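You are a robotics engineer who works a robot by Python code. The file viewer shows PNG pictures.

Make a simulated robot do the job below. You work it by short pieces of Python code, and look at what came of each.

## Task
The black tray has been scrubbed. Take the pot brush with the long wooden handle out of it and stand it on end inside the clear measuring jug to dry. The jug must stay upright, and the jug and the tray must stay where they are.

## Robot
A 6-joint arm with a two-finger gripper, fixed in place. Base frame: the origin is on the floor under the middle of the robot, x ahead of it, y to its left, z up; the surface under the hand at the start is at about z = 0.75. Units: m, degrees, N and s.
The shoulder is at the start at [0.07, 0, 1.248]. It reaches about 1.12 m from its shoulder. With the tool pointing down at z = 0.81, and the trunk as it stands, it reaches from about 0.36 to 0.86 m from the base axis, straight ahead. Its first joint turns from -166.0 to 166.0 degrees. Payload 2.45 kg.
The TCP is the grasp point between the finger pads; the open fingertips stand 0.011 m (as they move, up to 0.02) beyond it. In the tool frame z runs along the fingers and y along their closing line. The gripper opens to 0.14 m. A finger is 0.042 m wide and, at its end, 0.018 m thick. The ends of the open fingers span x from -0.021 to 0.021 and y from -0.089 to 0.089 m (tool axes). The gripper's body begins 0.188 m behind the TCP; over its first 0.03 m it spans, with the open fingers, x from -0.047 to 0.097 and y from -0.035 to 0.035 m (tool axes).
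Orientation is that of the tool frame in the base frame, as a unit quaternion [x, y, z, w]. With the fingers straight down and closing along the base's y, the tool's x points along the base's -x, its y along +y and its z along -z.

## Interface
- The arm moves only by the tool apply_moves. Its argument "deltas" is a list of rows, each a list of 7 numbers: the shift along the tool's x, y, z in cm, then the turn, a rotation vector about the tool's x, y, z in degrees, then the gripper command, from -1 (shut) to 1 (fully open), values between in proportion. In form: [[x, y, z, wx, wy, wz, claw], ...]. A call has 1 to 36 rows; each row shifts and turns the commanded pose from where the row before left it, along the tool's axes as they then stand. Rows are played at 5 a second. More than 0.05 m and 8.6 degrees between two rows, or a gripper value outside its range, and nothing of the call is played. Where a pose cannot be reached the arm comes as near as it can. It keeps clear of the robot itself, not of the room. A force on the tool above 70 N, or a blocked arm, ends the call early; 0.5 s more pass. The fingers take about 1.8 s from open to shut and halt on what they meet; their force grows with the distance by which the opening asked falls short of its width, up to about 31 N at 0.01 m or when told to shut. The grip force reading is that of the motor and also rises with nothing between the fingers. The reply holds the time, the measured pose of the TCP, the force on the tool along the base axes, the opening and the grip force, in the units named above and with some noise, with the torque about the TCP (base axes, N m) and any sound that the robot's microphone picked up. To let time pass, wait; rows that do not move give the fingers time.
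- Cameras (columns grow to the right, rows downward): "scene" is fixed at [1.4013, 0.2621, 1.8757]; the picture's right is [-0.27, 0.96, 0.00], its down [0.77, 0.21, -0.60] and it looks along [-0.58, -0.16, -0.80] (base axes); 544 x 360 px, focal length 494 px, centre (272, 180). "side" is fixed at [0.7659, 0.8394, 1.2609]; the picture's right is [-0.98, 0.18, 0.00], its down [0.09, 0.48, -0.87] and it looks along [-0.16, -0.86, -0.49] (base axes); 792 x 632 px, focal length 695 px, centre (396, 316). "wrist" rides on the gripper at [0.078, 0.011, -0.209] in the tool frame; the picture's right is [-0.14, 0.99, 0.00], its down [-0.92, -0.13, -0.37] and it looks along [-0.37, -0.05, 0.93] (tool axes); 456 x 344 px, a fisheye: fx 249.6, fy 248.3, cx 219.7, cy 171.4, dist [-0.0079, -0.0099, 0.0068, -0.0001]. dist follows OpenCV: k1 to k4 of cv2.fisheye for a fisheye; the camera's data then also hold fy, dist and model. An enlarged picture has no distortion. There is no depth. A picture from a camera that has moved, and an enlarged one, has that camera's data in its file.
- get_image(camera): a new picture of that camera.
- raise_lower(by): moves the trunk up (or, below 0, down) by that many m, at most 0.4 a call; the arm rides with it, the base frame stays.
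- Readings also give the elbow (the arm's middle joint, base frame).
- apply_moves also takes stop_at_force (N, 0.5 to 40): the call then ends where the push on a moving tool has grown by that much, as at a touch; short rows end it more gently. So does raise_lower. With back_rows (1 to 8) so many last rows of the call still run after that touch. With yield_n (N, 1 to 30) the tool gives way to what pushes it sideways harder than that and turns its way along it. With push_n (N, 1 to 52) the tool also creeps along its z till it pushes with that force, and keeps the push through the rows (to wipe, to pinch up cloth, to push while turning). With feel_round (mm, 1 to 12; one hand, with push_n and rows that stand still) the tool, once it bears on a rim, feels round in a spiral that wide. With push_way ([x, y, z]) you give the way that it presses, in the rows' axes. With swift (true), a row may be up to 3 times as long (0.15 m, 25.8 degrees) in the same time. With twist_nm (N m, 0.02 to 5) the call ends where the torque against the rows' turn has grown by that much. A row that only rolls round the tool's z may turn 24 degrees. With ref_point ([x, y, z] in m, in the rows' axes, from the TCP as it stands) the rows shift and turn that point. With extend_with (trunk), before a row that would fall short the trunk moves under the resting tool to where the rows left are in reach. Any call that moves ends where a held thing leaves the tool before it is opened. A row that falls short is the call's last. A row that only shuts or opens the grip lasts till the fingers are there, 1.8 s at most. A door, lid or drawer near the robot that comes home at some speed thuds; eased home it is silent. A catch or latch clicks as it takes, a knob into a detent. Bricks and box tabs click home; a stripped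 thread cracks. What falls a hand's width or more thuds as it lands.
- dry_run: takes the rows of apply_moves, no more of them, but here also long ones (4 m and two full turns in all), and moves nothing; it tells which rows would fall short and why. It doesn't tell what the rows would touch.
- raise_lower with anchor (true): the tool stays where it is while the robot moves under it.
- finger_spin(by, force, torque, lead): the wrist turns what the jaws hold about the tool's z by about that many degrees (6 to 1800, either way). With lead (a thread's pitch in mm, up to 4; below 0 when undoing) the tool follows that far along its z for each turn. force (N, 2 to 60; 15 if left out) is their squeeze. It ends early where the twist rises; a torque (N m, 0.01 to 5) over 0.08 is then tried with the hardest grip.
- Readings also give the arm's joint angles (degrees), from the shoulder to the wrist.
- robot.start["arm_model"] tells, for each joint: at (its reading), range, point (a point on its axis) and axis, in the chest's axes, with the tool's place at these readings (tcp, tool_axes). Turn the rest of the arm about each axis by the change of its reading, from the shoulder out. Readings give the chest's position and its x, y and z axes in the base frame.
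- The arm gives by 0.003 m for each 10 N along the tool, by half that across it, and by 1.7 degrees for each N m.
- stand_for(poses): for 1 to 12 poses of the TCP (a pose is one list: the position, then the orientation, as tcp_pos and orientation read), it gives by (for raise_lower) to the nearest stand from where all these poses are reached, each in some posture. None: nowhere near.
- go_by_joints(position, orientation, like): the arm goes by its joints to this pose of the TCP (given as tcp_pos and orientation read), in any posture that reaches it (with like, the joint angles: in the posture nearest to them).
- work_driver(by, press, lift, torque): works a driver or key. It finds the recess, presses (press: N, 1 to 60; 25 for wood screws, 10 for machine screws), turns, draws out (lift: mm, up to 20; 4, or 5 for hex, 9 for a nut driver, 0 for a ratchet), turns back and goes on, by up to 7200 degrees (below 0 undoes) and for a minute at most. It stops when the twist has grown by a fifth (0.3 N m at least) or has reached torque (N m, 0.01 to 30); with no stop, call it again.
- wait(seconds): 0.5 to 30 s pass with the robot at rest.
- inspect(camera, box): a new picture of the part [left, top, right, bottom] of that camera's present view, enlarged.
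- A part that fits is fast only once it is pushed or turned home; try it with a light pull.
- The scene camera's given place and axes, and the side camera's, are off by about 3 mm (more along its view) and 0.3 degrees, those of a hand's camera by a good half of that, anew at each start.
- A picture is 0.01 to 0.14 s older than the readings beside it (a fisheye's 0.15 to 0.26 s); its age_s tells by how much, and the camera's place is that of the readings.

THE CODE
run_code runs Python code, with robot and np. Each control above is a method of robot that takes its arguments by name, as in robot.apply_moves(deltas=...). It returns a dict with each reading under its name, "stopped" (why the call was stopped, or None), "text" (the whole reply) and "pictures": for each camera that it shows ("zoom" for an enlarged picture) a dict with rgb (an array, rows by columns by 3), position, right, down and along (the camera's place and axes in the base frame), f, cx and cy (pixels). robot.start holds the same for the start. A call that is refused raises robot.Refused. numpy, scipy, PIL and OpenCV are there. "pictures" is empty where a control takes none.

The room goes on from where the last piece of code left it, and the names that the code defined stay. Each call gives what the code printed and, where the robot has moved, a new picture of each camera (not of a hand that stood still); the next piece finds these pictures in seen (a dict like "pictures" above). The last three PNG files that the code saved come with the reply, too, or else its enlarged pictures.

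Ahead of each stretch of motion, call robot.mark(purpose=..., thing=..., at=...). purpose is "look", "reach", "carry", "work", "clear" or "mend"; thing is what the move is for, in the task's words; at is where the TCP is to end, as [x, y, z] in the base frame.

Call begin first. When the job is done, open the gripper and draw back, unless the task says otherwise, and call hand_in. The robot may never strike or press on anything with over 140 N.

Request:
begin()

```text
The code runs in /workdir/runs/start0.
t: 0.0
tcp_pos: [0.5319, 0.3756, 1.0221]
orientation: [-0.001, 1.0, 0.0, 0.0]
contact_force: [-0.5, 0.5, -0.8]
torque: [0.02, 0.01, 0.0]
grip_width: 0.14
finger_force: 0.0
joint angles: [-39.1, 36.1, 0.0, 94.3, 0.0, 49.6, 39.1]
elbow: [0.2833, 0.173, 1.5596]
trunk travel left (down, up): [-0.058, 0.172]
chest position: [0.0403, -0.0003, 1.2489]
chest axes: [[1.0, 0.0004, 0.0], [-0.0004, 1.0, 0.0], [0.0, 0.0, 1.0]]
at 0 s; pictures: scene, wrist, side
```

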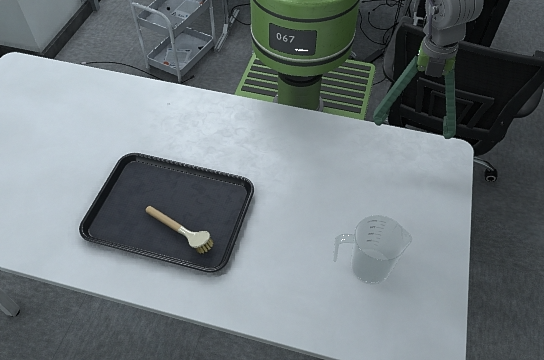

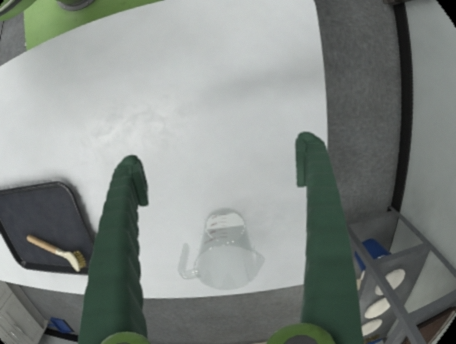

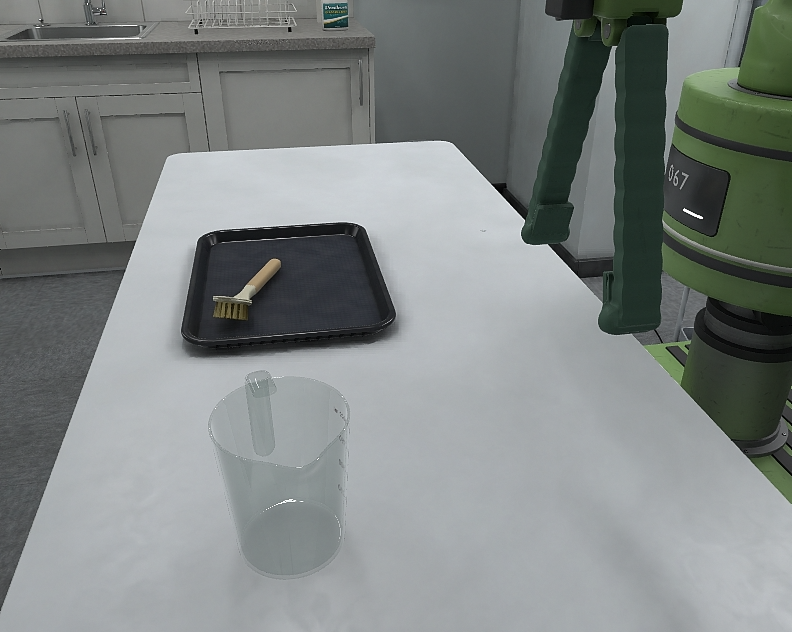

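```python
from PIL import Image
import json
print(robot.start.keys())
print(robot.start["arm_model"])
for k,p in robot.start["pictures"].items():
    print(k,{a:b for a,b in p.items() if a!='rgb'})
Z={}
def zoom(cam,box,name):
    r=robot.inspect(camera=cam,box=box)
    p=r["pictures"]["zoom"]; Z[name]=p
    Image.fromarray(p["rgb"]).save(name+".png")
    print(name,p["rgb"].shape,{a:b for a,b in p.items() if a!='rgb'})
    return p
zoom("scene",[135,185,225,275],"sc_brush")
zoom("side",[190,230,310,350],"si_brush")
zoom("wrist",[10,210,110,290],"wr_brush")
```

```text
dict_keys(['stopped', 'text', 't', 'tcp_pos', 'orientation', 'contact_force', 'torque', 'grip_width', 'finger_force', 'joint angles', 'elbow', 'trunk travel left (down, up)', 'chest position', 'chest axes', 'pictures', 'arm_model'])
{'at': [-39.12, 36.15, 0.0, 94.28, 0.0, 49.58, 39.1], 'range': [[-164.0, 164.0], [-84.0, 118.0], [0.0, 0.0], [2.0, 147.0], [-164.0, 164.0], [-115.0, 115.0], [-172.0, 172.0]], 'point': [[0.03, 0.0, -0.175], [0.03, 0.0, 0.0], [0.0871, 0.0464, 0.1008], [0.2455, 0.1752, 0.3123], [0.3382, 0.2506, 0.2631], [0.4924, 0.3761, 0.0938], [0.4924, 0.3761, 0.0238]], 'axis': [[0.0, 0.0, -1.0], [-0.631, 0.7758, 0.0], [0.0, 0.0, 0.0], [-0.631, 0.7758, 0.0], [0.5906, 0.4803, -0.6485], [-0.631, 0.7758, 0.0], [0.0, -0.0001, -1.0]], 'slides': [False, False, False, False, False, False, False], 'tcp': [0.4924, 0.3761, -0.2262], 'tool_axes': [[-1.0, -0.0005, 0.0], [-0.0005, 1.0, -0.0001], [0.0, -0.0001, -1.0]]}
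scene {'position': array([1.4013, 0.2621, 1.8757]), 'right': array([-0.267 ,  0.9637,  0.    ]), 'down': array([ 0.7681,  0.2128, -0.604 ]), 'along': array([-0.582 , -0.1612, -0.797 ]), 'f': 494.5, 'cx': 272.0, 'cy': 180.0, 'age_s': 0.113}
wrist {'position': array([0.4543, 0.3865, 1.2309]), 'right': array([ 0.138 ,  0.9904, -0.0016]), 'down': array([ 0.9209, -0.1277,  0.3683]), 'along': array([ 0.3646, -0.0523, -0.9297]), 'f': 249.6, 'cx': 219.7, 'cy': 171.4, 'fy': 248.3, 'dist': array([-0.0079, -0.0099,  0.0068, -0.0001]), 'model': 'fisheye', 'age_s': 0.187}
side {'position': array([0.7659, 0.8394, 1.2609]), 'right': array([-0.9837,  0.1796,  0.    ]), 'down': array([ 0.0874,  0.4784, -0.8738]), 'along': array([-0.1569, -0.8596, -0.4864]), 'f': 694.8, 'cx': 396.0, 'cy': 316.0, 'age_s': 0.109}
sc_brush (360, 544, 3) {'position': array([1.4013, 0.2621, 1.8757]), 'right': array([-0.267 ,  0.9637,  0.    ]), 'down': array([ 0.7681,  0.2128, -0.604 ]), 'along': array([-0.582 , -0.1612, -0.797 ]), 'f': 1978.2, 'cx': 640.0, 'cy': -20.0, 'age_s': 0.113}
si_brush (632, 792, 3) {'position': array([0.7659, 0.8394, 1.2609]), 'right': array([-0.9837,  0.1796,  0.    ]), 'down': array([ 0.0874,  0.4784, -0.8738]), 'along': array([-0.1569, -0.8596, -0.4864]), 'f': 3659.3, 'cx': 1164.9, 'cy': 452.9, 'age_s': 0.109}
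wr_brush (456, 456, 3) {'position': array([0.4543, 0.3865, 1.2309]), 'right': array([ 0.138 ,  0.9904, -0.0016]), 'down': array([ 0.9209, -0.1277,  0.3683]), 'along': array([ 0.3646, -0.0523, -0.9297]), 'f': 561.5, 'cx': 722.9, 'cy': -25.0, 'age_s': 0.187}
at 0 s; pictures: sc_brush.png, si_brush.png, wr_brush.png
```

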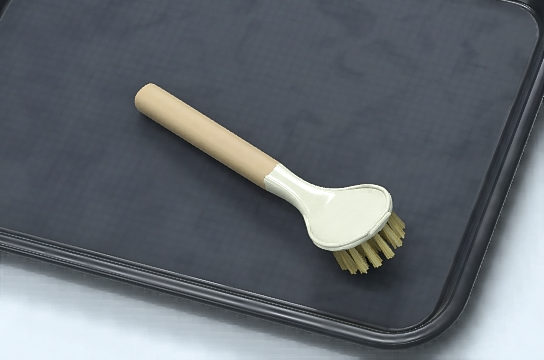

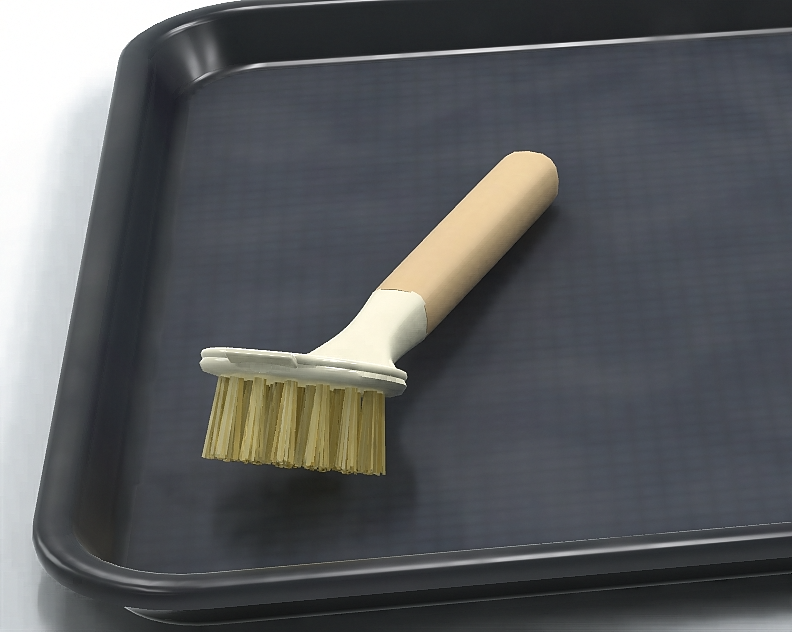

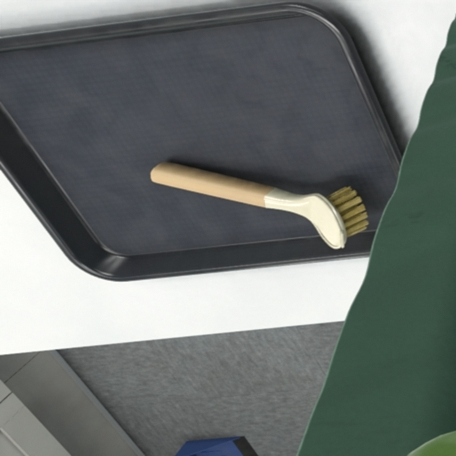

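```python
zoom("scene",[325,205,420,295],"sc_jug")
zoom("side",[190,360,370,590],"si_jug")
zoom("wrist",[170,195,275,300],"wr_jug")
```

```text
sc_jug (360, 544, 3) {'position': array([1.4013, 0.2621, 1.8757]), 'right': array([-0.267 ,  0.9637,  0.    ]), 'down': array([ 0.7681,  0.2128, -0.604 ]), 'along': array([-0.582 , -0.1612, -0.797 ]), 'f': 1978.2, 'cx': -130.0, 'cy': -100.0, 'age_s': 0.113}
si_jug (632, 792, 3) {'position': array([0.7659, 0.8394, 1.2609]), 'right': array([-0.9837,  0.1796,  0.    ]), 'down': array([ 0.0874,  0.4784, -0.8738]), 'along': array([-0.1569, -0.8596, -0.4864]), 'f': 1909.2, 'cx': 714.7, 'cy': -120.9, 'age_s': 0.109}
wr_jug (456, 456, 3) {'position': array([0.4543, 0.3865, 1.2309]), 'right': array([ 0.138 ,  0.9904, -0.0016]), 'down': array([ 0.9209, -0.1277,  0.3683]), 'along': array([ 0.3646, -0.0523, -0.9297]), 'f': 933.9, 'cx': 215.5, 'cy': -89.1, 'age_s': 0.187}
at 0 s; pictures: sc_jug.png, si_jug.png, wr_jug.png
```

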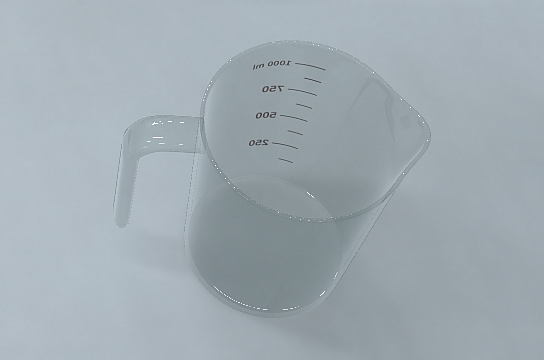

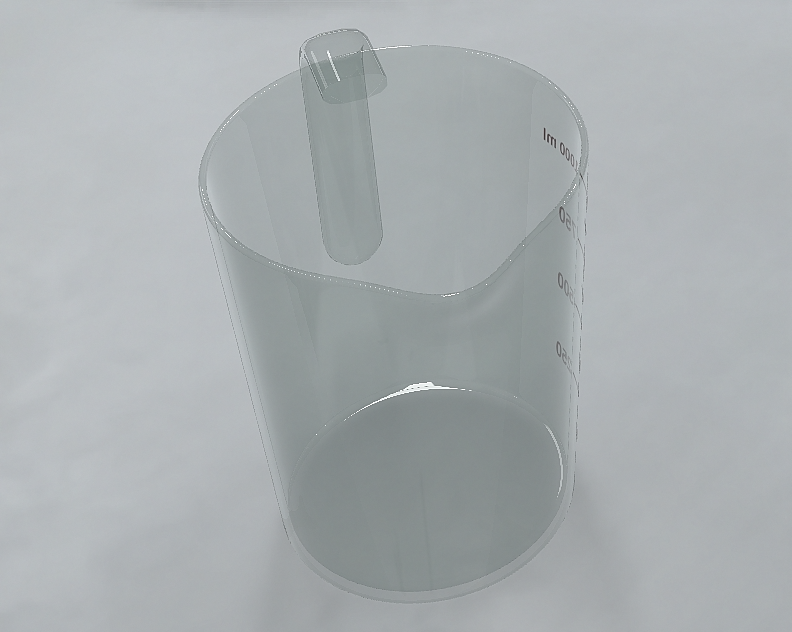

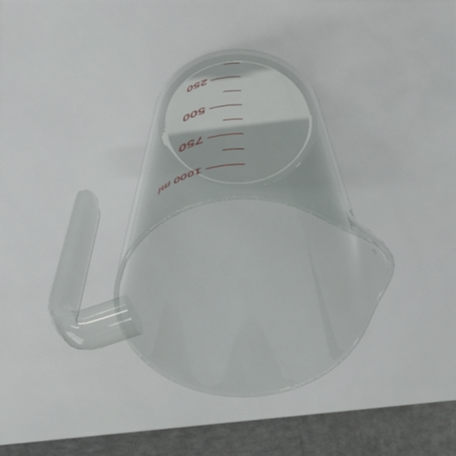

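```python
from scipy.optimize import least_squares
def ray(p,u,v):
    d=p['along']+p['right']*(u-p['cx'])/p['f']+p['down']*(v-p['cy'])/p.get('fy',p['f'])
    return np.array(p['position']),d/np.linalg.norm(d)
def tri(obs):
    A=np.zeros((3,3));b=np.zeros(3);R_=[]
    for n,u,v in obs:
        o,d=ray(Z[n],u,v);M=np.eye(3)-np.outer(d,d);A+=M;b+=M@o;R_.append((o,M))
    x=np.linalg.solve(A,b)
    return x,[round(float(np.linalg.norm(M@(x-o))),4) for o,M in R_]
def proj(p,X):
    d=np.atleast_2d(X)-p['position'];z=d@p['along']
    return np.stack([p['cx']+p['f']*(d@p['right'])/z,p['cy']+p['f']*(d@p['down'])/z],-1)
def onz(n,u,v,z):
    o,d=ray(Z[n],u,v);return o+d*(z-o[2])/d[2]
np.set_printoptions(precision=4,suppress=True)
print('end',tri([("sc_brush",143,93),("si_brush",535,170),("wr_brush",156,172)]))
print('joint',tri([("sc_brush",272,176),("si_brush",403,311),("wr_brush",268,197)]))
print('head',tri([("sc_brush",352,217),("si_brush",303,368),("wr_brush",326,220)]))
print('bristle',tri([("sc_brush",372,245),("si_brush",294,464),("wr_brush",355,208)]))
def fitcirc(obs,x0):
    def res(q):
        return [np.linalg.norm(onz(n,u,v,q[2])[:2]-q[:2])-q[3] for n,u,v in obs]
    r=least_squares(res,x0);return r.x,np.round(r.fun,4)
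rim=[("sc_jug",201,118),("sc_jug",214,75),("sc_jug",250,48),("sc_jug",292,41),("sc_jug",340,51),("sc_jug",215,168),("sc_jug",260,209),("sc_jug",320,222),("sc_jug",360,213),
("si_jug",199,185),("si_jug",225,122),("si_jug",280,79),("si_jug",430,45),("si_jug",520,63),("si_jug",575,105),("si_jug",589,150),("si_jug",225,240),("si_jug",280,270),
("wr_jug",115,295),("wr_jug",140,240),("wr_jug",190,207),("wr_jug",245,196),("wr_jug",300,208),("wr_jug",160,373),("wr_jug",240,397),("wr_jug",310,382)]
print(fitcirc(rim,[0.8,0.3,0.9,0.06]))
base=[("sc_jug",186,250),("sc_jug",210,295),("sc_jug",265,317),("sc_jug",310,308),("si_jug",300,558),("si_jug",350,592),("si_jug",420,603),("si_jug",490,589),("si_jug",550,548),("si_jug",572,505),("wr_jug",238,48),("wr_jug",190,62),("wr_jug",290,66),("wr_jug",163,92),("wr_jug",315,98)]
print(fitcirc(base,[0.8,0.3,0.75,0.05]))
```

```text
end (array([ 0.7736, -0.2578,  0.7649]), [0.0025, 0.0011, 0.0032])
joint (array([ 0.8149, -0.1468,  0.7729]), [0.0021, 0.0012, 0.0029])
head (array([ 0.8391, -0.0808,  0.7902]), [0.0018, 0.0008, 0.0025])
bristle (array([ 0.8445, -0.0666,  0.769 ]), [0.0032, 0.0007, 0.0035])
(array([0.7783, 0.3504, 0.8971, 0.0596]), array([ 0.0026,  0.0036,  0.0027,  0.001 , -0.0008,  0.0026,  0.0018,
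       -0.001 , -0.0029, -0.0003, -0.0013, -0.0011, -0.0003,  0.0002,
        0.0005,  0.0011,  0.0009,  0.001 , -0.0039, -0.0038, -0.0022,
       -0.    ,  0.0002, -0.0026,  0.0001,  0.0018]))
(array([0.7778, 0.3511, 0.7529, 0.05  ]), array([ 0.0037,  0.0032, -0.0015, -0.0044,  0.0001, -0.0004, -0.    ,
        0.0012,  0.0018,  0.001 , -0.0002, -0.0024,  0.0004, -0.0039,
        0.0015]))
at 0 s; pictures: none, as the robot has not moved
```

```python
zoom("scene",[140,198,220,258],"sc_brush2")
zoom("side",[490,150,700,350],"si_fing")
zoom("scene",[365,45,475,145],"sc_fing")
```

```text
sc_brush2 (360, 544, 3) {'position': array([1.4013, 0.2621, 1.8757]), 'right': array([-0.267 ,  0.9637,  0.    ]), 'down': array([ 0.7681,  0.2128, -0.604 ]), 'along': array([-0.582 , -0.1612, -0.797 ]), 'f': 2967.3, 'cx': 824.0, 'cy': -108.0, 'age_s': 0.113}
si_fing (632, 792, 3) {'position': array([0.7659, 0.8394, 1.2609]), 'right': array([-0.9837,  0.1796,  0.    ]), 'down': array([ 0.0874,  0.4784, -0.8738]), 'along': array([-0.1569, -0.8596, -0.4864]), 'f': 2195.6, 'cx': -232.8, 'cy': 524.6, 'age_s': 0.109}
sc_fing (360, 544, 3) {'position': array([1.4013, 0.2621, 1.8757]), 'right': array([-0.267 ,  0.9637,  0.    ]), 'down': array([ 0.7681,  0.2128, -0.604 ]), 'along': array([-0.582 , -0.1612, -0.797 ]), 'f': 1780.4, 'cx': -260.8, 'cy': 486.0, 'age_s': 0.113}
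at 0 s; pictures: sc_brush2.png, si_fing.png, sc_fing.png
```

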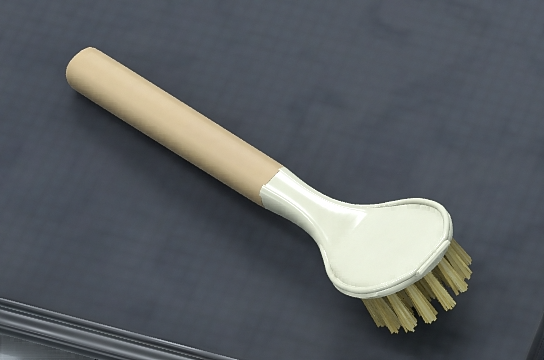

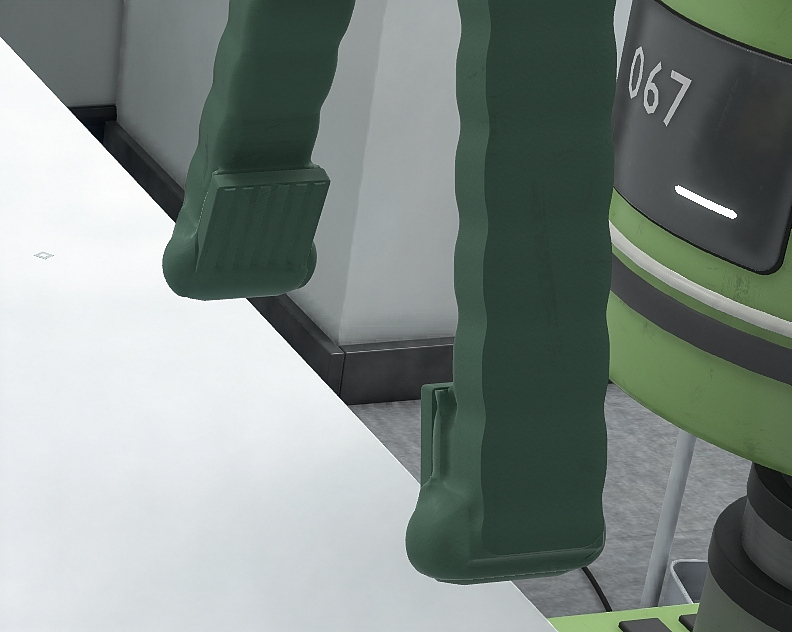

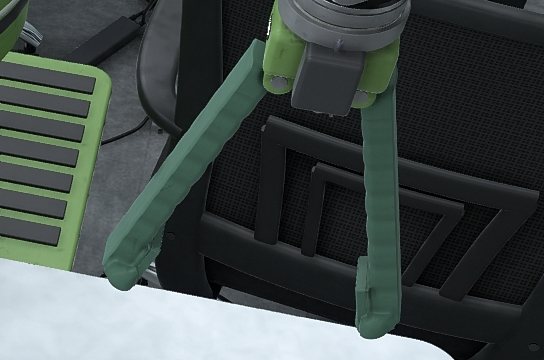

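```python
def onplane(n,u,v,P,N):
    o,d=ray(Z[n],u,v);N=np.array(N,float);return o+d*((np.array(P)-o)@N)/(d@N)
T0=np.array(robot.start['tcp_pos'])
for u,v in [(217,188),(330,181),(197,271),(309,264),(163,262),(316,262),(240,299)]:
    print((u,v),onplane('si_fing',u,v,T0+[0,-0.07,0],[0,1,0])-T0)
for u,v in [(406,540),(605,540),(500,584),(484,300),(610,300),(484,10),(614,10)]:
    print((u,v),onplane('si_fing',u,v,T0+[0,0.08,0],[0,1,0])-T0)
zoom("wrist",[20,225,95,280],"wr_brush2")
zoom("side",[170,210,410,360],"si_tray")
zoom("scene",[70,140,270,285],"sc_tray")
```

```text
(217, 188) [ 0.0125 -0.07    0.0289]
(330, 181) [-0.02   -0.07    0.0287]
(197, 271) [ 0.0158 -0.07    0.0049]
(309, 264) [-0.017  -0.07    0.0046]
(163, 262) [ 0.026  -0.07    0.0083]
(316, 262) [-0.019 -0.07   0.005]
(240, 299) [ 0.0023 -0.07   -0.0045]
(406, 540) [0.0228 0.08   0.0037]
(605, 540) [-0.025   0.08   -0.0012]
(500, 584) [-0.0016  0.08   -0.01  ]
(484, 300) [0.0141 0.08   0.0595]
(610, 300) [-0.0144  0.08    0.0573]
(484, 10) [0.0245 0.08   0.1204]
(614, 10) [-0.0028  0.08    0.119 ]
wr_brush2 (456, 456, 3) {'position': array([0.4543, 0.3865, 1.2309]), 'right': array([ 0.138 ,  0.9904, -0.0016]), 'down': array([ 0.9209, -0.1277,  0.3683]), 'along': array([ 0.3646, -0.0523, -0.9297]), 'f': 764.4, 'cx': 882.0, 'cy': -105.7, 'age_s': 0.187}
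si_tray (632, 792, 3) {'position': array([0.7659, 0.8394, 1.2609]), 'right': array([-0.9837,  0.1796,  0.    ]), 'down': array([ 0.0874,  0.4784, -0.8738]), 'along': array([-0.1569, -0.8596, -0.4864]), 'f': 2292.8, 'cx': 745.8, 'cy': 418.3, 'age_s': 0.109}
sc_tray (360, 544, 3) {'position': array([1.4013, 0.2621, 1.8757]), 'right': array([-0.267 ,  0.9637,  0.    ]), 'down': array([ 0.7681,  0.2128, -0.604 ]), 'along': array([-0.582 , -0.1612, -0.797 ]), 'f': 1227.8, 'cx': 525.2, 'cy': 99.3, 'age_s': 0.113}
at 0 s; pictures: wr_brush2.png, si_tray.png, sc_tray.png
```

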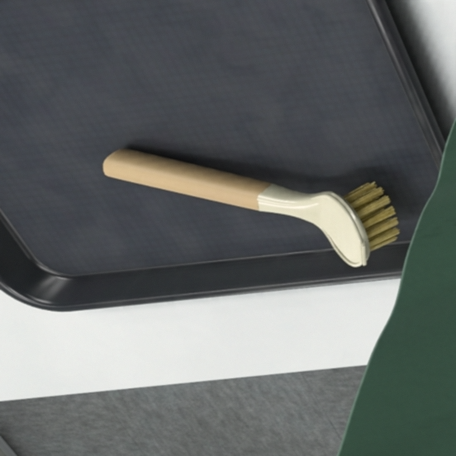

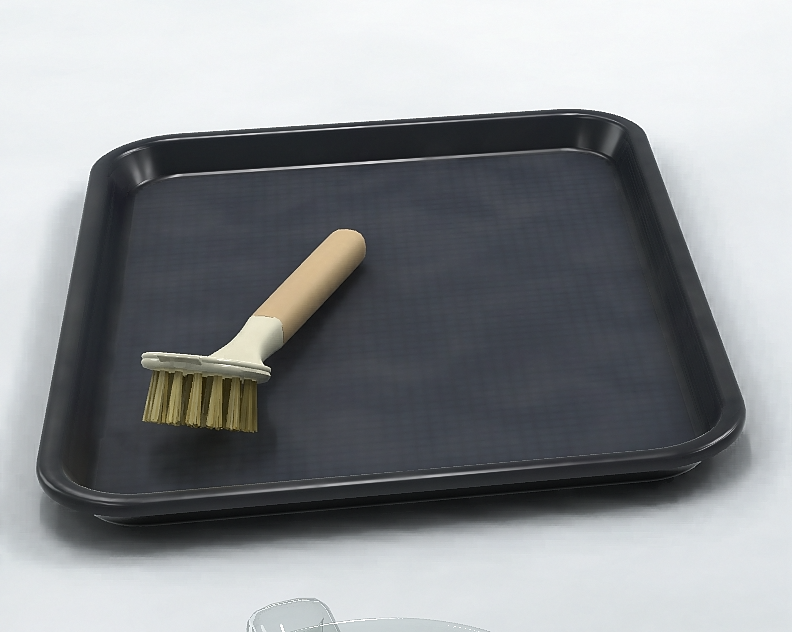

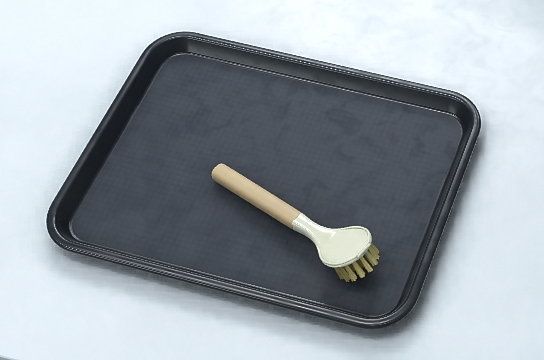

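```python
from scipy.spatial.transform import Rotation as Rot, Slerp
a,_=tri([("sc_brush2",343,288),("si_brush",201,361)]);print(a,_)
b,_=tri([("sc_brush2",441,208),("si_brush",406,381)]);print(b,_)
print((a+b)/2,np.linalg.norm(a-b),a-b)
print('spout',tri([("sc_jug",431,135),("si_jug",447,296),("wr_jug",394,262)]))
print('jug handle',tri([("sc_jug",133,130),("si_jug",330,38),("wr_jug",66,335)]))
M=robot.start['arm_model']
def fk(q,chest):
    R=np.eye(3);t=np.zeros(3)
    for i in range(7):
        ax=np.array(M['axis'][i]);
        if not ax.any():continue
        Ri=Rot.from_rotvec(ax/np.linalg.norm(ax)*np.radians(q[i]-M['at'][i])).as_matrix();p=np.array(M['point'][i])
        t=t+R@(p-Ri@p);R=R@Ri
    return R@np.array(M['tcp'])+t+chest, R@np.array(M['tool_axes']).T
def ik(P,Rm,q0,chest):
    idx=[0,1,3,4,5,6]
    def res(x):
        q=np.zeros(7);q[idx]=x;p,r=fk(q,chest)
        return np.r_[p-P,0.3*Rot.from_matrix(r@Rm.T).as_rotvec()]
    s=least_squares(res,np.array(q0)[idx]);q=np.zeros(7);q[idx]=s.x
    return q,np.linalg.norm(s.fun)
def toolR(az,pitch):
    # az: heading of -x_tool when pointing down; pitch: fingers swing from down toward that heading
    R0=np.array([[-1,0,0],[0,1,0],[0,0,-1.]]).T
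    return Rot.from_euler('z',az,degrees=True).as_matrix()@Rot.from_euler('y',-pitch,degrees=True).as_matrix()@R0
chest=np.array(robot.start['chest position']);q=np.array(robot.start['joint angles'])
G=np.array([0.839,-0.081,0.785])
q,e=ik(G,toolR(70,0),q,chest);print(q.round(),e)
q,e=ik(G+[0,0,.08],toolR(70,0),q,chest);print(q.round(),e)
for az in (45,55):
  qq=q.copy()
  for s in np.linspace(0,1,9):
    P=(G+[0,0,.12])*(1-s)+s*np.array([0.80,0.375,1.11])
    qq,e=ik(P,toolR(70+(az-70)*s,68*s),qq,chest);print(az,s,qq.round(),round(e,4))
  qq,e=ik(np.array([0.80,0.375,0.935]),toolR(az,66),qq,chest);print(qq.round(),e)
```

```text
[ 0.8652 -0.0936  0.7912] [0.0028, 0.0028]
[ 0.8124 -0.0702  0.7891] [0.0012, 0.0012]
[ 0.8388 -0.0819  0.7902] 0.05773739769739548 [ 0.0527 -0.0235  0.0021]
spout (array([0.7647, 0.4204, 0.8977]), [0.0038, 0.0013, 0.0035])
jug handle (array([0.7992, 0.2586, 0.8832]), [0.0064, 0.0015, 0.0057])
[  6.  83.   0.  36.   0.  61. -76.] 5.054063603605325e-09
[  6.  75.   0.  42.   0.  63. -76.] 9.6214058100318e-07
45 0.0 [  6.  71.   0.  43.   0.  66. -76.] 0.0
45 0.125 [  5.  64.   0.  54.   9.  59. -77.] 0.0
45 0.25 [  4.  58.   0.  65.  20.  53. -79.] 0.0
45 0.375 [  2.  53.   0.  74.  32.  46. -84.] 0.0
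45 0.5 [  0.  48.   0.  83.  48.  40. -93.] 0.0
45 0.625 [  -3.   45.    0.   91.   68.   35. -107.] 0.0
45 0.75 [  -7.   42.    0.   98.   92.   33. -124.] 0.0
45 0.875 [ -12.   41.    0.  103.  117.   35. -143.] 0.0
45 1.0 [ -18.   42.    0.  106.  139.   41. -158.] 0.0
[ -18.   61.    0.   99.  147.   49. -168.] 1.3796304425142705e-11
55 0.0 [  6.  71.   0.  43.   0.  66. -76.] 0.0
55 0.125 [  5.  64.   0.  54.   9.  60. -78.] 0.0
55 0.25 [  4.  59.   0.  63.  20.  54. -82.] 0.0
55 0.375 [  3.  54.   0.  72.  32.  49. -87.] 0.0
55 0.5 [  1.  50.   0.  79.  46.  44. -96.] 0.0
55 0.625 [  -1.   47.    0.   86.   63.   41. -107.] 0.0
55 0.75 [  -5.   45.    0.   92.   82.   40. -120.] 0.0
55 0.875 [  -9.   44.    0.   97.  101.   41. -134.] 0.0
55 1.0 [ -13.   44.    0.  100.  119.   45. -147.] 0.0
[ -14.   63.    0.   94.  128.   50. -160.] 4.2475901514311264e-12
at 0 s; pictures: none, as the robot has not moved
```

```python
cur={'P':np.array(robot.start['tcp_pos']),'R':Rot.from_quat(robot.start['orientation']).as_matrix(),'g':1.0}
def claw(w): return float(np.clip(2*w/0.14-1,-1,1))
def ease(s): return s*s*(3-2*s)
def rows_from(poses):
    P,Rm=cur['P'],cur['R'];rows=[]
    for p,r,g in poses:
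        d=Rm.T@(p-P)*100;w=Rot.from_matrix(Rm.T@r).as_rotvec(degrees=True)
        rows.append([*map(float,d),*map(float,w),float(g)]);P,Rm=p,r
    return rows
def bez(C,s):
    C=[np.array(c,float) for c in C]
    while len(C)>1: C=[(1-s)*a+s*b for a,b in zip(C[:-1],C[1:])]
    return C[0]
def rint(R0,R1,s): return R0@Rot.from_rotvec(Rot.from_matrix(R0.T@R1).as_rotvec()*s).as_matrix()
def seg(C,R1,g1,n):
    C=[cur['P']]+list(C)
    return [(bez(C,ease(i/n)),rint(cur['R'],R1,ease(i/n)),cur['g']+(g1-cur['g'])*ease(i/n)) for i in range(1,n+1)]
def stats(rows):
    a=np.array(rows);print(len(a),'rows; max step',np.linalg.norm(a[:,:3],axis=1).max().round(2),'cm',np.linalg.norm(a[:,3:6],axis=1).max().round(2),'deg')
def play(poses,**kw):
    global last
    rows=rows_from(poses);stats(rows)
    last=robot.apply_moves(deltas=rows,**kw);print(last['text'])
    if last['stopped']:
        cur['P']=np.array(last['tcp_pos']);cur['R']=Rot.from_quat(last['orientation']).as_matrix()
    else: cur['P'],cur['R']=poses[-1][0],poses[-1][1]
    cur['g']=poses[-1][2]
    return last
PG=np.array([0.839,-0.082,0.862])
poses=seg([[0.66,0.16,1.02],[0.825,-0.075,0.98],PG],toolR(69.5,0),claw(0.095),22)
rows=rows_from(poses);stats(rows)
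dr=robot.dry_run(deltas=rows+[[0,0,8,0,0,0,0.35]]);print(dr['text'])
```

```text
22 rows; max step 4.7 cm 4.72 deg
every row is in reach
at 0 s; pictures: scene, wrist, side
```

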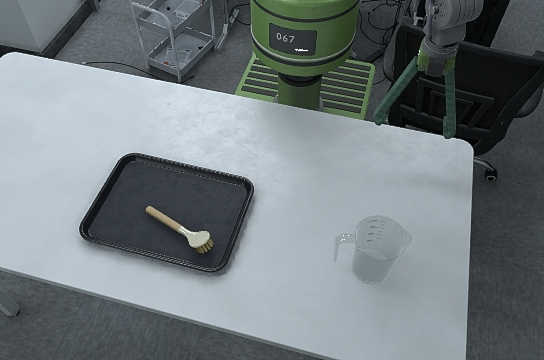

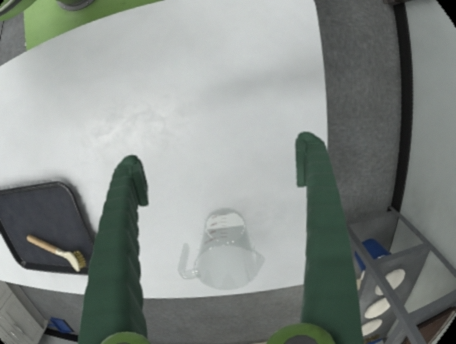

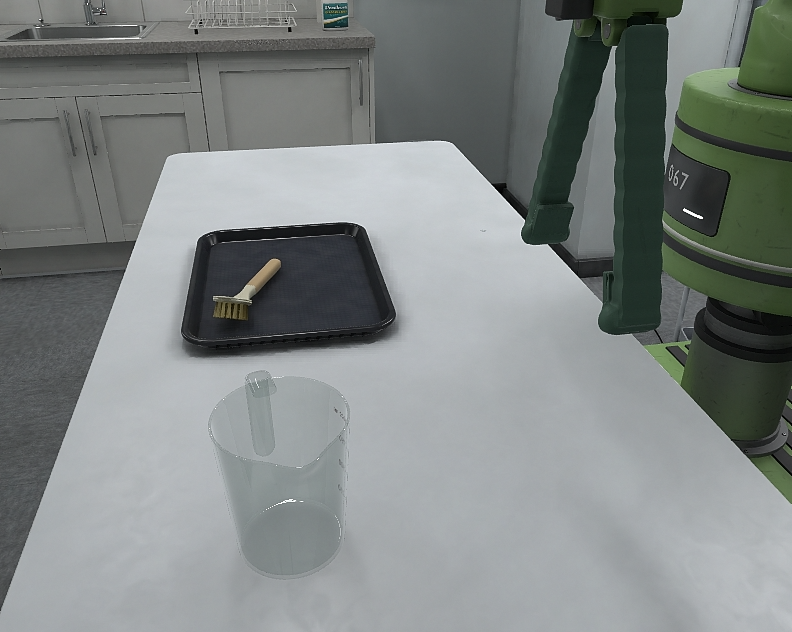

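```python
for u,v in [(135,200),(113,350),(92,470)]: print('floor edge side',onz('si_tray',u,v,0.754))
for u,v in [(88,185),(62,330),(38,470)]: print('rim outer side',onz('si_tray',u,v,0.772))
for u,v in [(80,240),(220,279),(360,316)]: print('floor edge scene',onz('sc_tray',u,v,0.754))
for u,v in [(70,251),(220,291),(360,327)]: print('rim outer scene',onz('sc_tray',u,v,0.772))
```

```text
floor edge side [ 0.8876 -0.3587  0.754 ]
floor edge side [ 0.8892 -0.1773  0.754 ]
floor edge side [ 0.8917 -0.062   0.754 ]
rim outer side [ 0.9091 -0.3411  0.772 ]
rim outer side [ 0.9096 -0.1666  0.772 ]
rim outer side [ 0.9096 -0.0341  0.772 ]
floor edge scene [ 0.887  -0.3676  0.754 ]
floor edge scene [ 0.8905 -0.2061  0.754 ]
floor edge scene [ 0.8917 -0.0523  0.754 ]
rim outer scene [ 0.9099 -0.3611  0.772 ]
rim outer scene [ 0.9113 -0.193   0.772 ]
rim outer scene [ 0.9112 -0.0431  0.772 ]
at 0 s; pictures: none, as the robot has not moved
```

```python
poses=seg([[0.66,0.16,1.02],[0.825,-0.075,0.98],[0.838,-0.082,0.85]],toolR(69.5,0),claw(0.078),22)
robot.mark(purpose="reach",thing="pot brush",at=[0.838,-0.082,0.786])
play(poses)
zoom("wrist",[140,90,310,300],"w1")
zoom("side",[170,200,310,350],"s1")
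zoom("scene",[140,180,250,275],"c1")
```

```text
22 rows; max step 4.7 cm 4.72 deg
t: 4.9
tcp_pos: [0.8371, -0.0826, 0.8493]
orientation: [-0.57, 0.822, -0.001, 0.0]
contact_force: [0.3, -0.3, -0.4]
torque: [0.01, -0.02, 0.03]
grip_width: 0.0792
finger_force: 0.0
joint angles: [6.1, 75.5, 0.0, 42.3, 0.0, 62.2, -75.7]
elbow: [0.4778, -0.0435, 1.3115]
joints allow a turn about the tool's z of: [240.0, -90.0]
trunk travel left (down, up): [-0.058, 0.172]
chest position: [0.0403, -0.0005, 1.2489]
chest axes: [[1.0, 0.0, 0.0], [0.0, 1.0, 0.0002], [0.0, -0.0002, 1.0]]
w1 (456, 456, 3) {'position': array([ 0.7985, -0.1521,  1.0601]), 'right': array([-0.8806,  0.4739,  0.0021]), 'down': array([0.4412, 0.8182, 0.3685]), 'along': array([ 0.1729,  0.3254, -0.9296]), 'f': 474.3, 'cx': 214.9, 'cy': 169.6, 'age_s': 0.202}
s1 (632, 792, 3) {'position': array([0.7659, 0.8394, 1.2609]), 'right': array([-0.9837,  0.1796,  0.    ]), 'down': array([ 0.0874,  0.4784, -0.8738]), 'along': array([-0.1569, -0.8596, -0.4864]), 'f': 2927.4, 'cx': 1053.3, 'cy': 488.7, 'age_s': 0.124}
c1 (360, 544, 3) {'position': array([1.4013, 0.2621, 1.8757]), 'right': array([-0.267 ,  0.9637,  0.    ]), 'down': array([ 0.7681,  0.2128, -0.604 ]), 'along': array([-0.582 , -0.1612, -0.797 ]), 'f': 1874.1, 'cx': 563.8, 'cy': 0.0, 'age_s': 0.129}
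at 5 s; pictures: scene, wrist, side, w1.png, s1.png, c1.png
```

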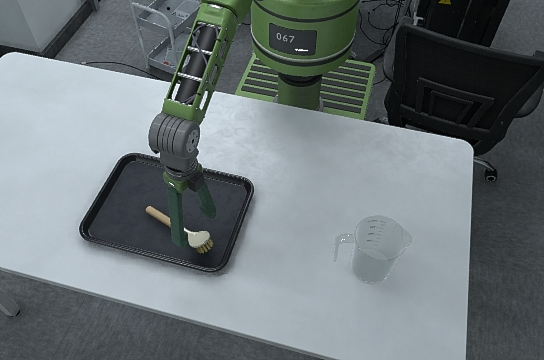

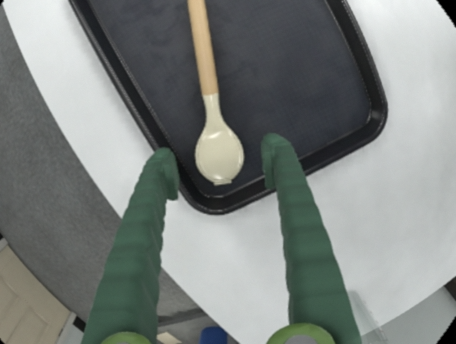

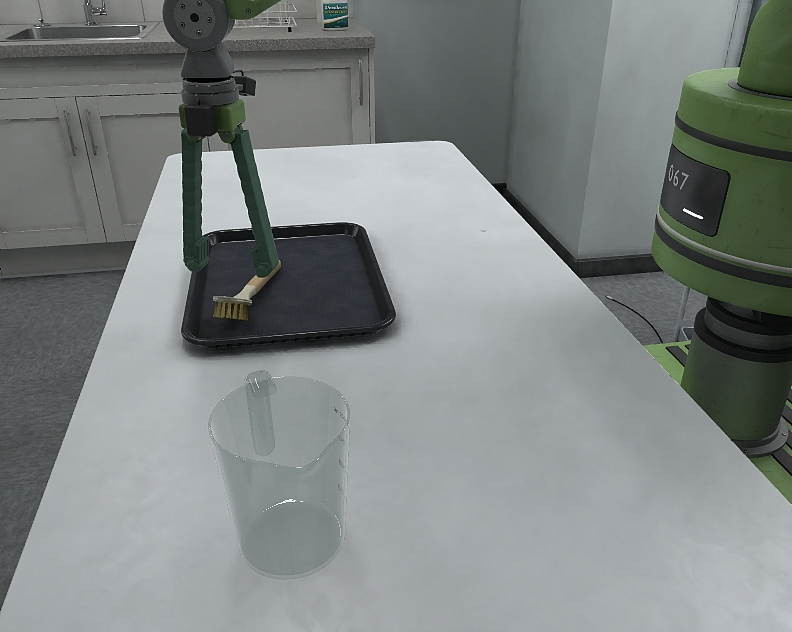

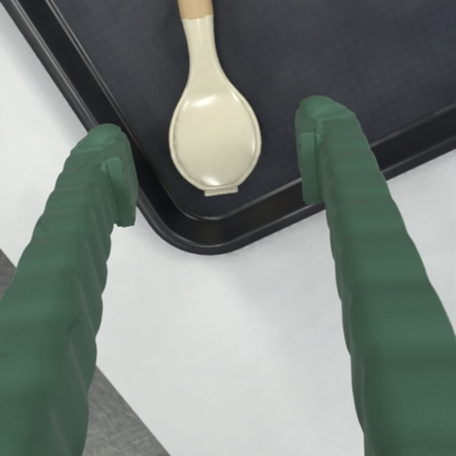

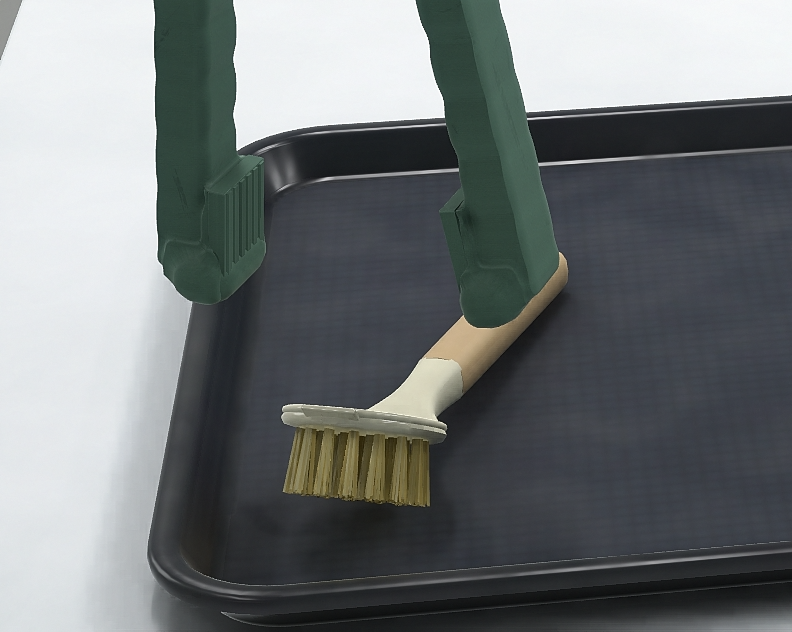

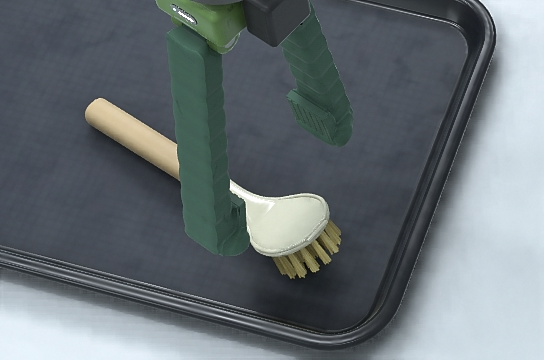

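```python
zoom("wrist",[170,90,270,195],"w2")
zoom("side",[200,275,265,330],"s2")
a,e=tri([("w1",169,142),("s1",282,415)]);print(a,e)
b,e=tri([("w1",261,136),("s1",446,431)]);print(b,e)
print((a+b)/2,np.linalg.norm(a-b))
print('joint',tri([("w1",197,17),("s1",443,372)]))
print('scraper',tri([("w1",221,193),("s1",328,413)]))
```

```text
w2 (456, 456, 3) {'position': array([ 0.7985, -0.1521,  1.0601]), 'right': array([-0.8806,  0.4739,  0.0021]), 'down': array([0.4412, 0.8182, 0.3685]), 'along': array([ 0.1729,  0.3254, -0.9296]), 'f': 1030.4, 'cx': 226.4, 'cy': 356.1, 'age_s': 0.202}
s2 (632, 792, 3) {'position': array([0.7659, 0.8394, 1.2609]), 'right': array([-0.9837,  0.1796,  0.    ]), 'down': array([ 0.0874,  0.4784, -0.8738]), 'along': array([-0.1569, -0.8596, -0.4864]), 'f': 7983.9, 'cx': 2274.8, 'cy': 471.1, 'age_s': 0.124}
[ 0.8654 -0.0868  0.7925] [0.0014, 0.0014]
[ 0.8127 -0.0645  0.793 ] [0.0015, 0.0015]
[ 0.839  -0.0757  0.7928] 0.05718793890044389
joint (array([ 0.8147, -0.1402,  0.7781]), [0.001, 0.001])
scraper (array([ 0.8483, -0.0504,  0.8107]), [0.0003, 0.0003])
at 5 s; pictures: w2.png, s2.png
```

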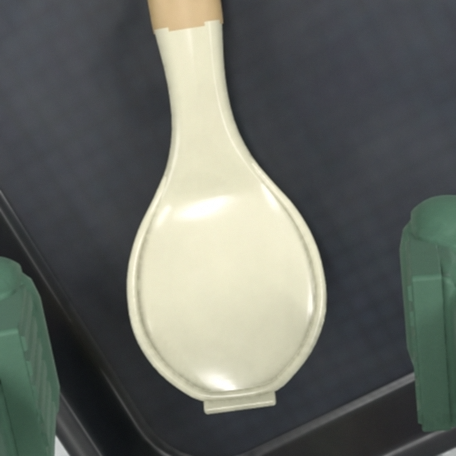

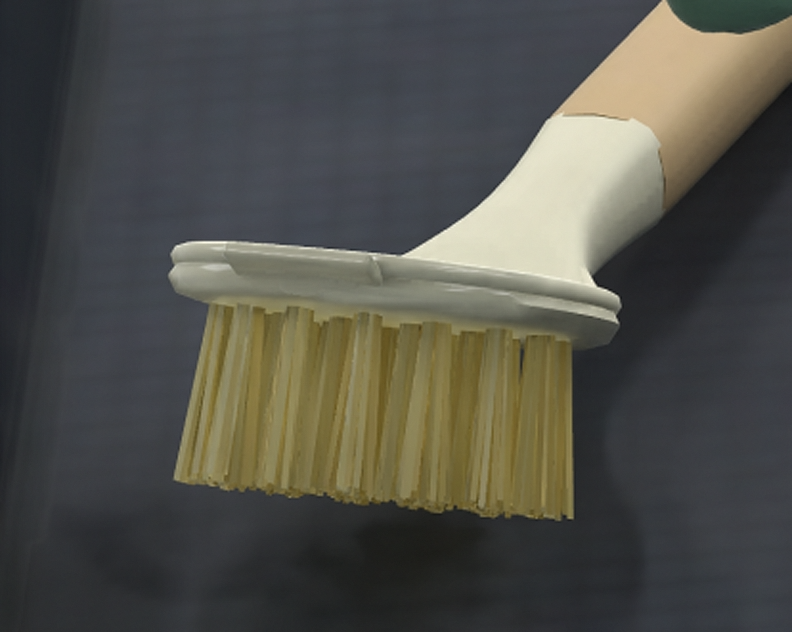

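```python
import cv2
Pm=np.array(last['tcp_pos']);Rm=Rot.from_quat(last['orientation']).as_matrix()
for u,v in [(222,192),(263,158),(222,275),(263,240)]:
    X=onplane('s1',u,v,Pm-Rm[:,1]*0.0396,Rm[:,1]);print('pad',Rm.T@(X-Pm))
print(proj(Z['s1'],[Pm-Rm[:,1]*0.0396,Pm+Rm[:,1]*0.0396]))
print(proj(Z['c1'],[Pm-Rm[:,1]*0.0396,Pm+Rm[:,1]*0.0396]))
print(proj(Z['w1'],[Pm-Rm[:,1]*0.0396,Pm+Rm[:,1]*0.0396]))
d=np.array([np.cos(np.radians(69.5)),np.sin(np.radians(69.5)),0]);l=np.array([-d[1],d[0],0])
H=np.array([0.839,-0.0757,0.792]);N=np.array([0,0,1.])*np.cos(np.radians(30))-d*np.sin(np.radians(30))
im=Z['w2']['rgb'].astype(int);m=(im[...,0]>135).astype(np.uint8)
n,lab=cv2.connectedComponents(m);mm=(lab==lab[280,225]).astype(np.uint8)
c=max(cv2.findContours(mm,cv2.RETR_EXTERNAL,cv2.CHAIN_APPROX_NONE)[0],key=len)[:,0]
X=np.array([onplane('w2',u+.5,v+.5,H,N) for u,v in c if v>170])-H
S=X@d;L=X@l
for s in np.arange(-0.024,0.025,0.004):
    k=abs(S-s)<0.001;print(round(s,3),L[k].min().round(4),L[k].max().round(4),(L[k].max()-L[k].min()).round(4))
```

```text
pad [-0.0056 -0.0396 -0.0255]
pad [ 0.0272 -0.0396 -0.0241]
pad [-0.0142 -0.0396  0.0008]
pad [ 0.0187 -0.0396  0.0027]
[[239.3785 255.5464]
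 [463.1526 273.3872]]
[[239.1971 219.8452]
 [320.9543 134.6285]]
[[129.8178 172.1963]
 [295.0198 150.892 ]]
-0.024 -0.0178 0.0172 0.0349
-0.02 -0.0208 0.0202 0.041
-0.016 -0.0233 0.0227 0.0459
-0.012 -0.0252 0.0245 0.0497
-0.008 -0.0262 0.0259 0.052
-0.004 -0.027 0.0266 0.0536
0.0 -0.0273 0.0268 0.0541
0.004 -0.0272 0.0267 0.0539
0.008 -0.0266 0.0261 0.0527
0.012 -0.0251 0.0246 0.0497
0.016 -0.0229 0.0224 0.0453
0.02 -0.0195 0.0188 0.0384
0.024 -0.0146 0.0139 0.0285
at 5 s; pictures: none, as the robot has not moved
```

```python
G=np.array([0.839,-0.075,0.7835])
robot.mark(purpose="reach",thing="pot brush",at=G.tolist())
poses=seg([[0.839,-0.075,0.82],G],toolR(69.5,0),claw(0.073),7)
poses+=[(G,toolR(69.5,0),-1.0)]*2
play(poses)
zoom("wrist",[150,90,290,230],"w3")
zoom("side",[170,230,300,350],"s3")
zoom("scene",[140,180,250,275],"c3")
```

```text
9 rows; max step 1.42 cm 0.0 deg
t: 8.2
tcp_pos: [0.8371, -0.0771, 0.7845]
orientation: [-0.57, 0.822, 0.001, -0.002]
contact_force: [-0.7, 0.4, 0.0]
mean force: [-0.2, -0.18, -0.4]
torque: [-0.02, 0.01, -0.02]
grip_width: 0.0526
finger_force: 29.5
joint angles: [5.7, 83.1, 0.0, 36.3, 0.0, 60.7, -75.2]
elbow: [0.4874, -0.0429, 1.2592]
joints allow a turn about the tool's z of: [240.0, -90.0]
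trunk travel left (down, up): [-0.058, 0.172]
chest position: [0.0403, -0.0003, 1.2489]
chest axes: [[1.0, 0.0, 0.0], [0.0, 1.0, 0.0], [0.0, 0.0, 1.0]]
w3 (456, 456, 3) {'position': array([ 0.7998, -0.1468,  0.9934]), 'right': array([-0.8802,  0.4745,  0.004 ]), 'down': array([0.4424, 0.8177, 0.3685]), 'along': array([ 0.1716,  0.3261, -0.9297]), 'f': 760.3, 'cx': 226.8, 'cy': 267.0, 'age_s': 0.19}
s3 (632, 792, 3) {'position': array([0.7659, 0.8394, 1.2609]), 'right': array([-0.9837,  0.1796,  0.    ]), 'down': array([ 0.0874,  0.4784, -0.8738]), 'along': array([-0.1569, -0.8596, -0.4864]), 'f': 3659.3, 'cx': 1243.9, 'cy': 452.9, 'age_s': 0.112}
c3 (360, 544, 3) {'position': array([1.4013, 0.2621, 1.8757]), 'right': array([-0.267 ,  0.9637,  0.    ]), 'down': array([ 0.7681,  0.2128, -0.604 ]), 'along': array([-0.582 , -0.1612, -0.797 ]), 'f': 1874.1, 'cx': 563.8, 'cy': 0.0, 'age_s': 0.116}
at 8 s; pictures: scene, wrist, side, w3.png, s3.png, c3.png
```

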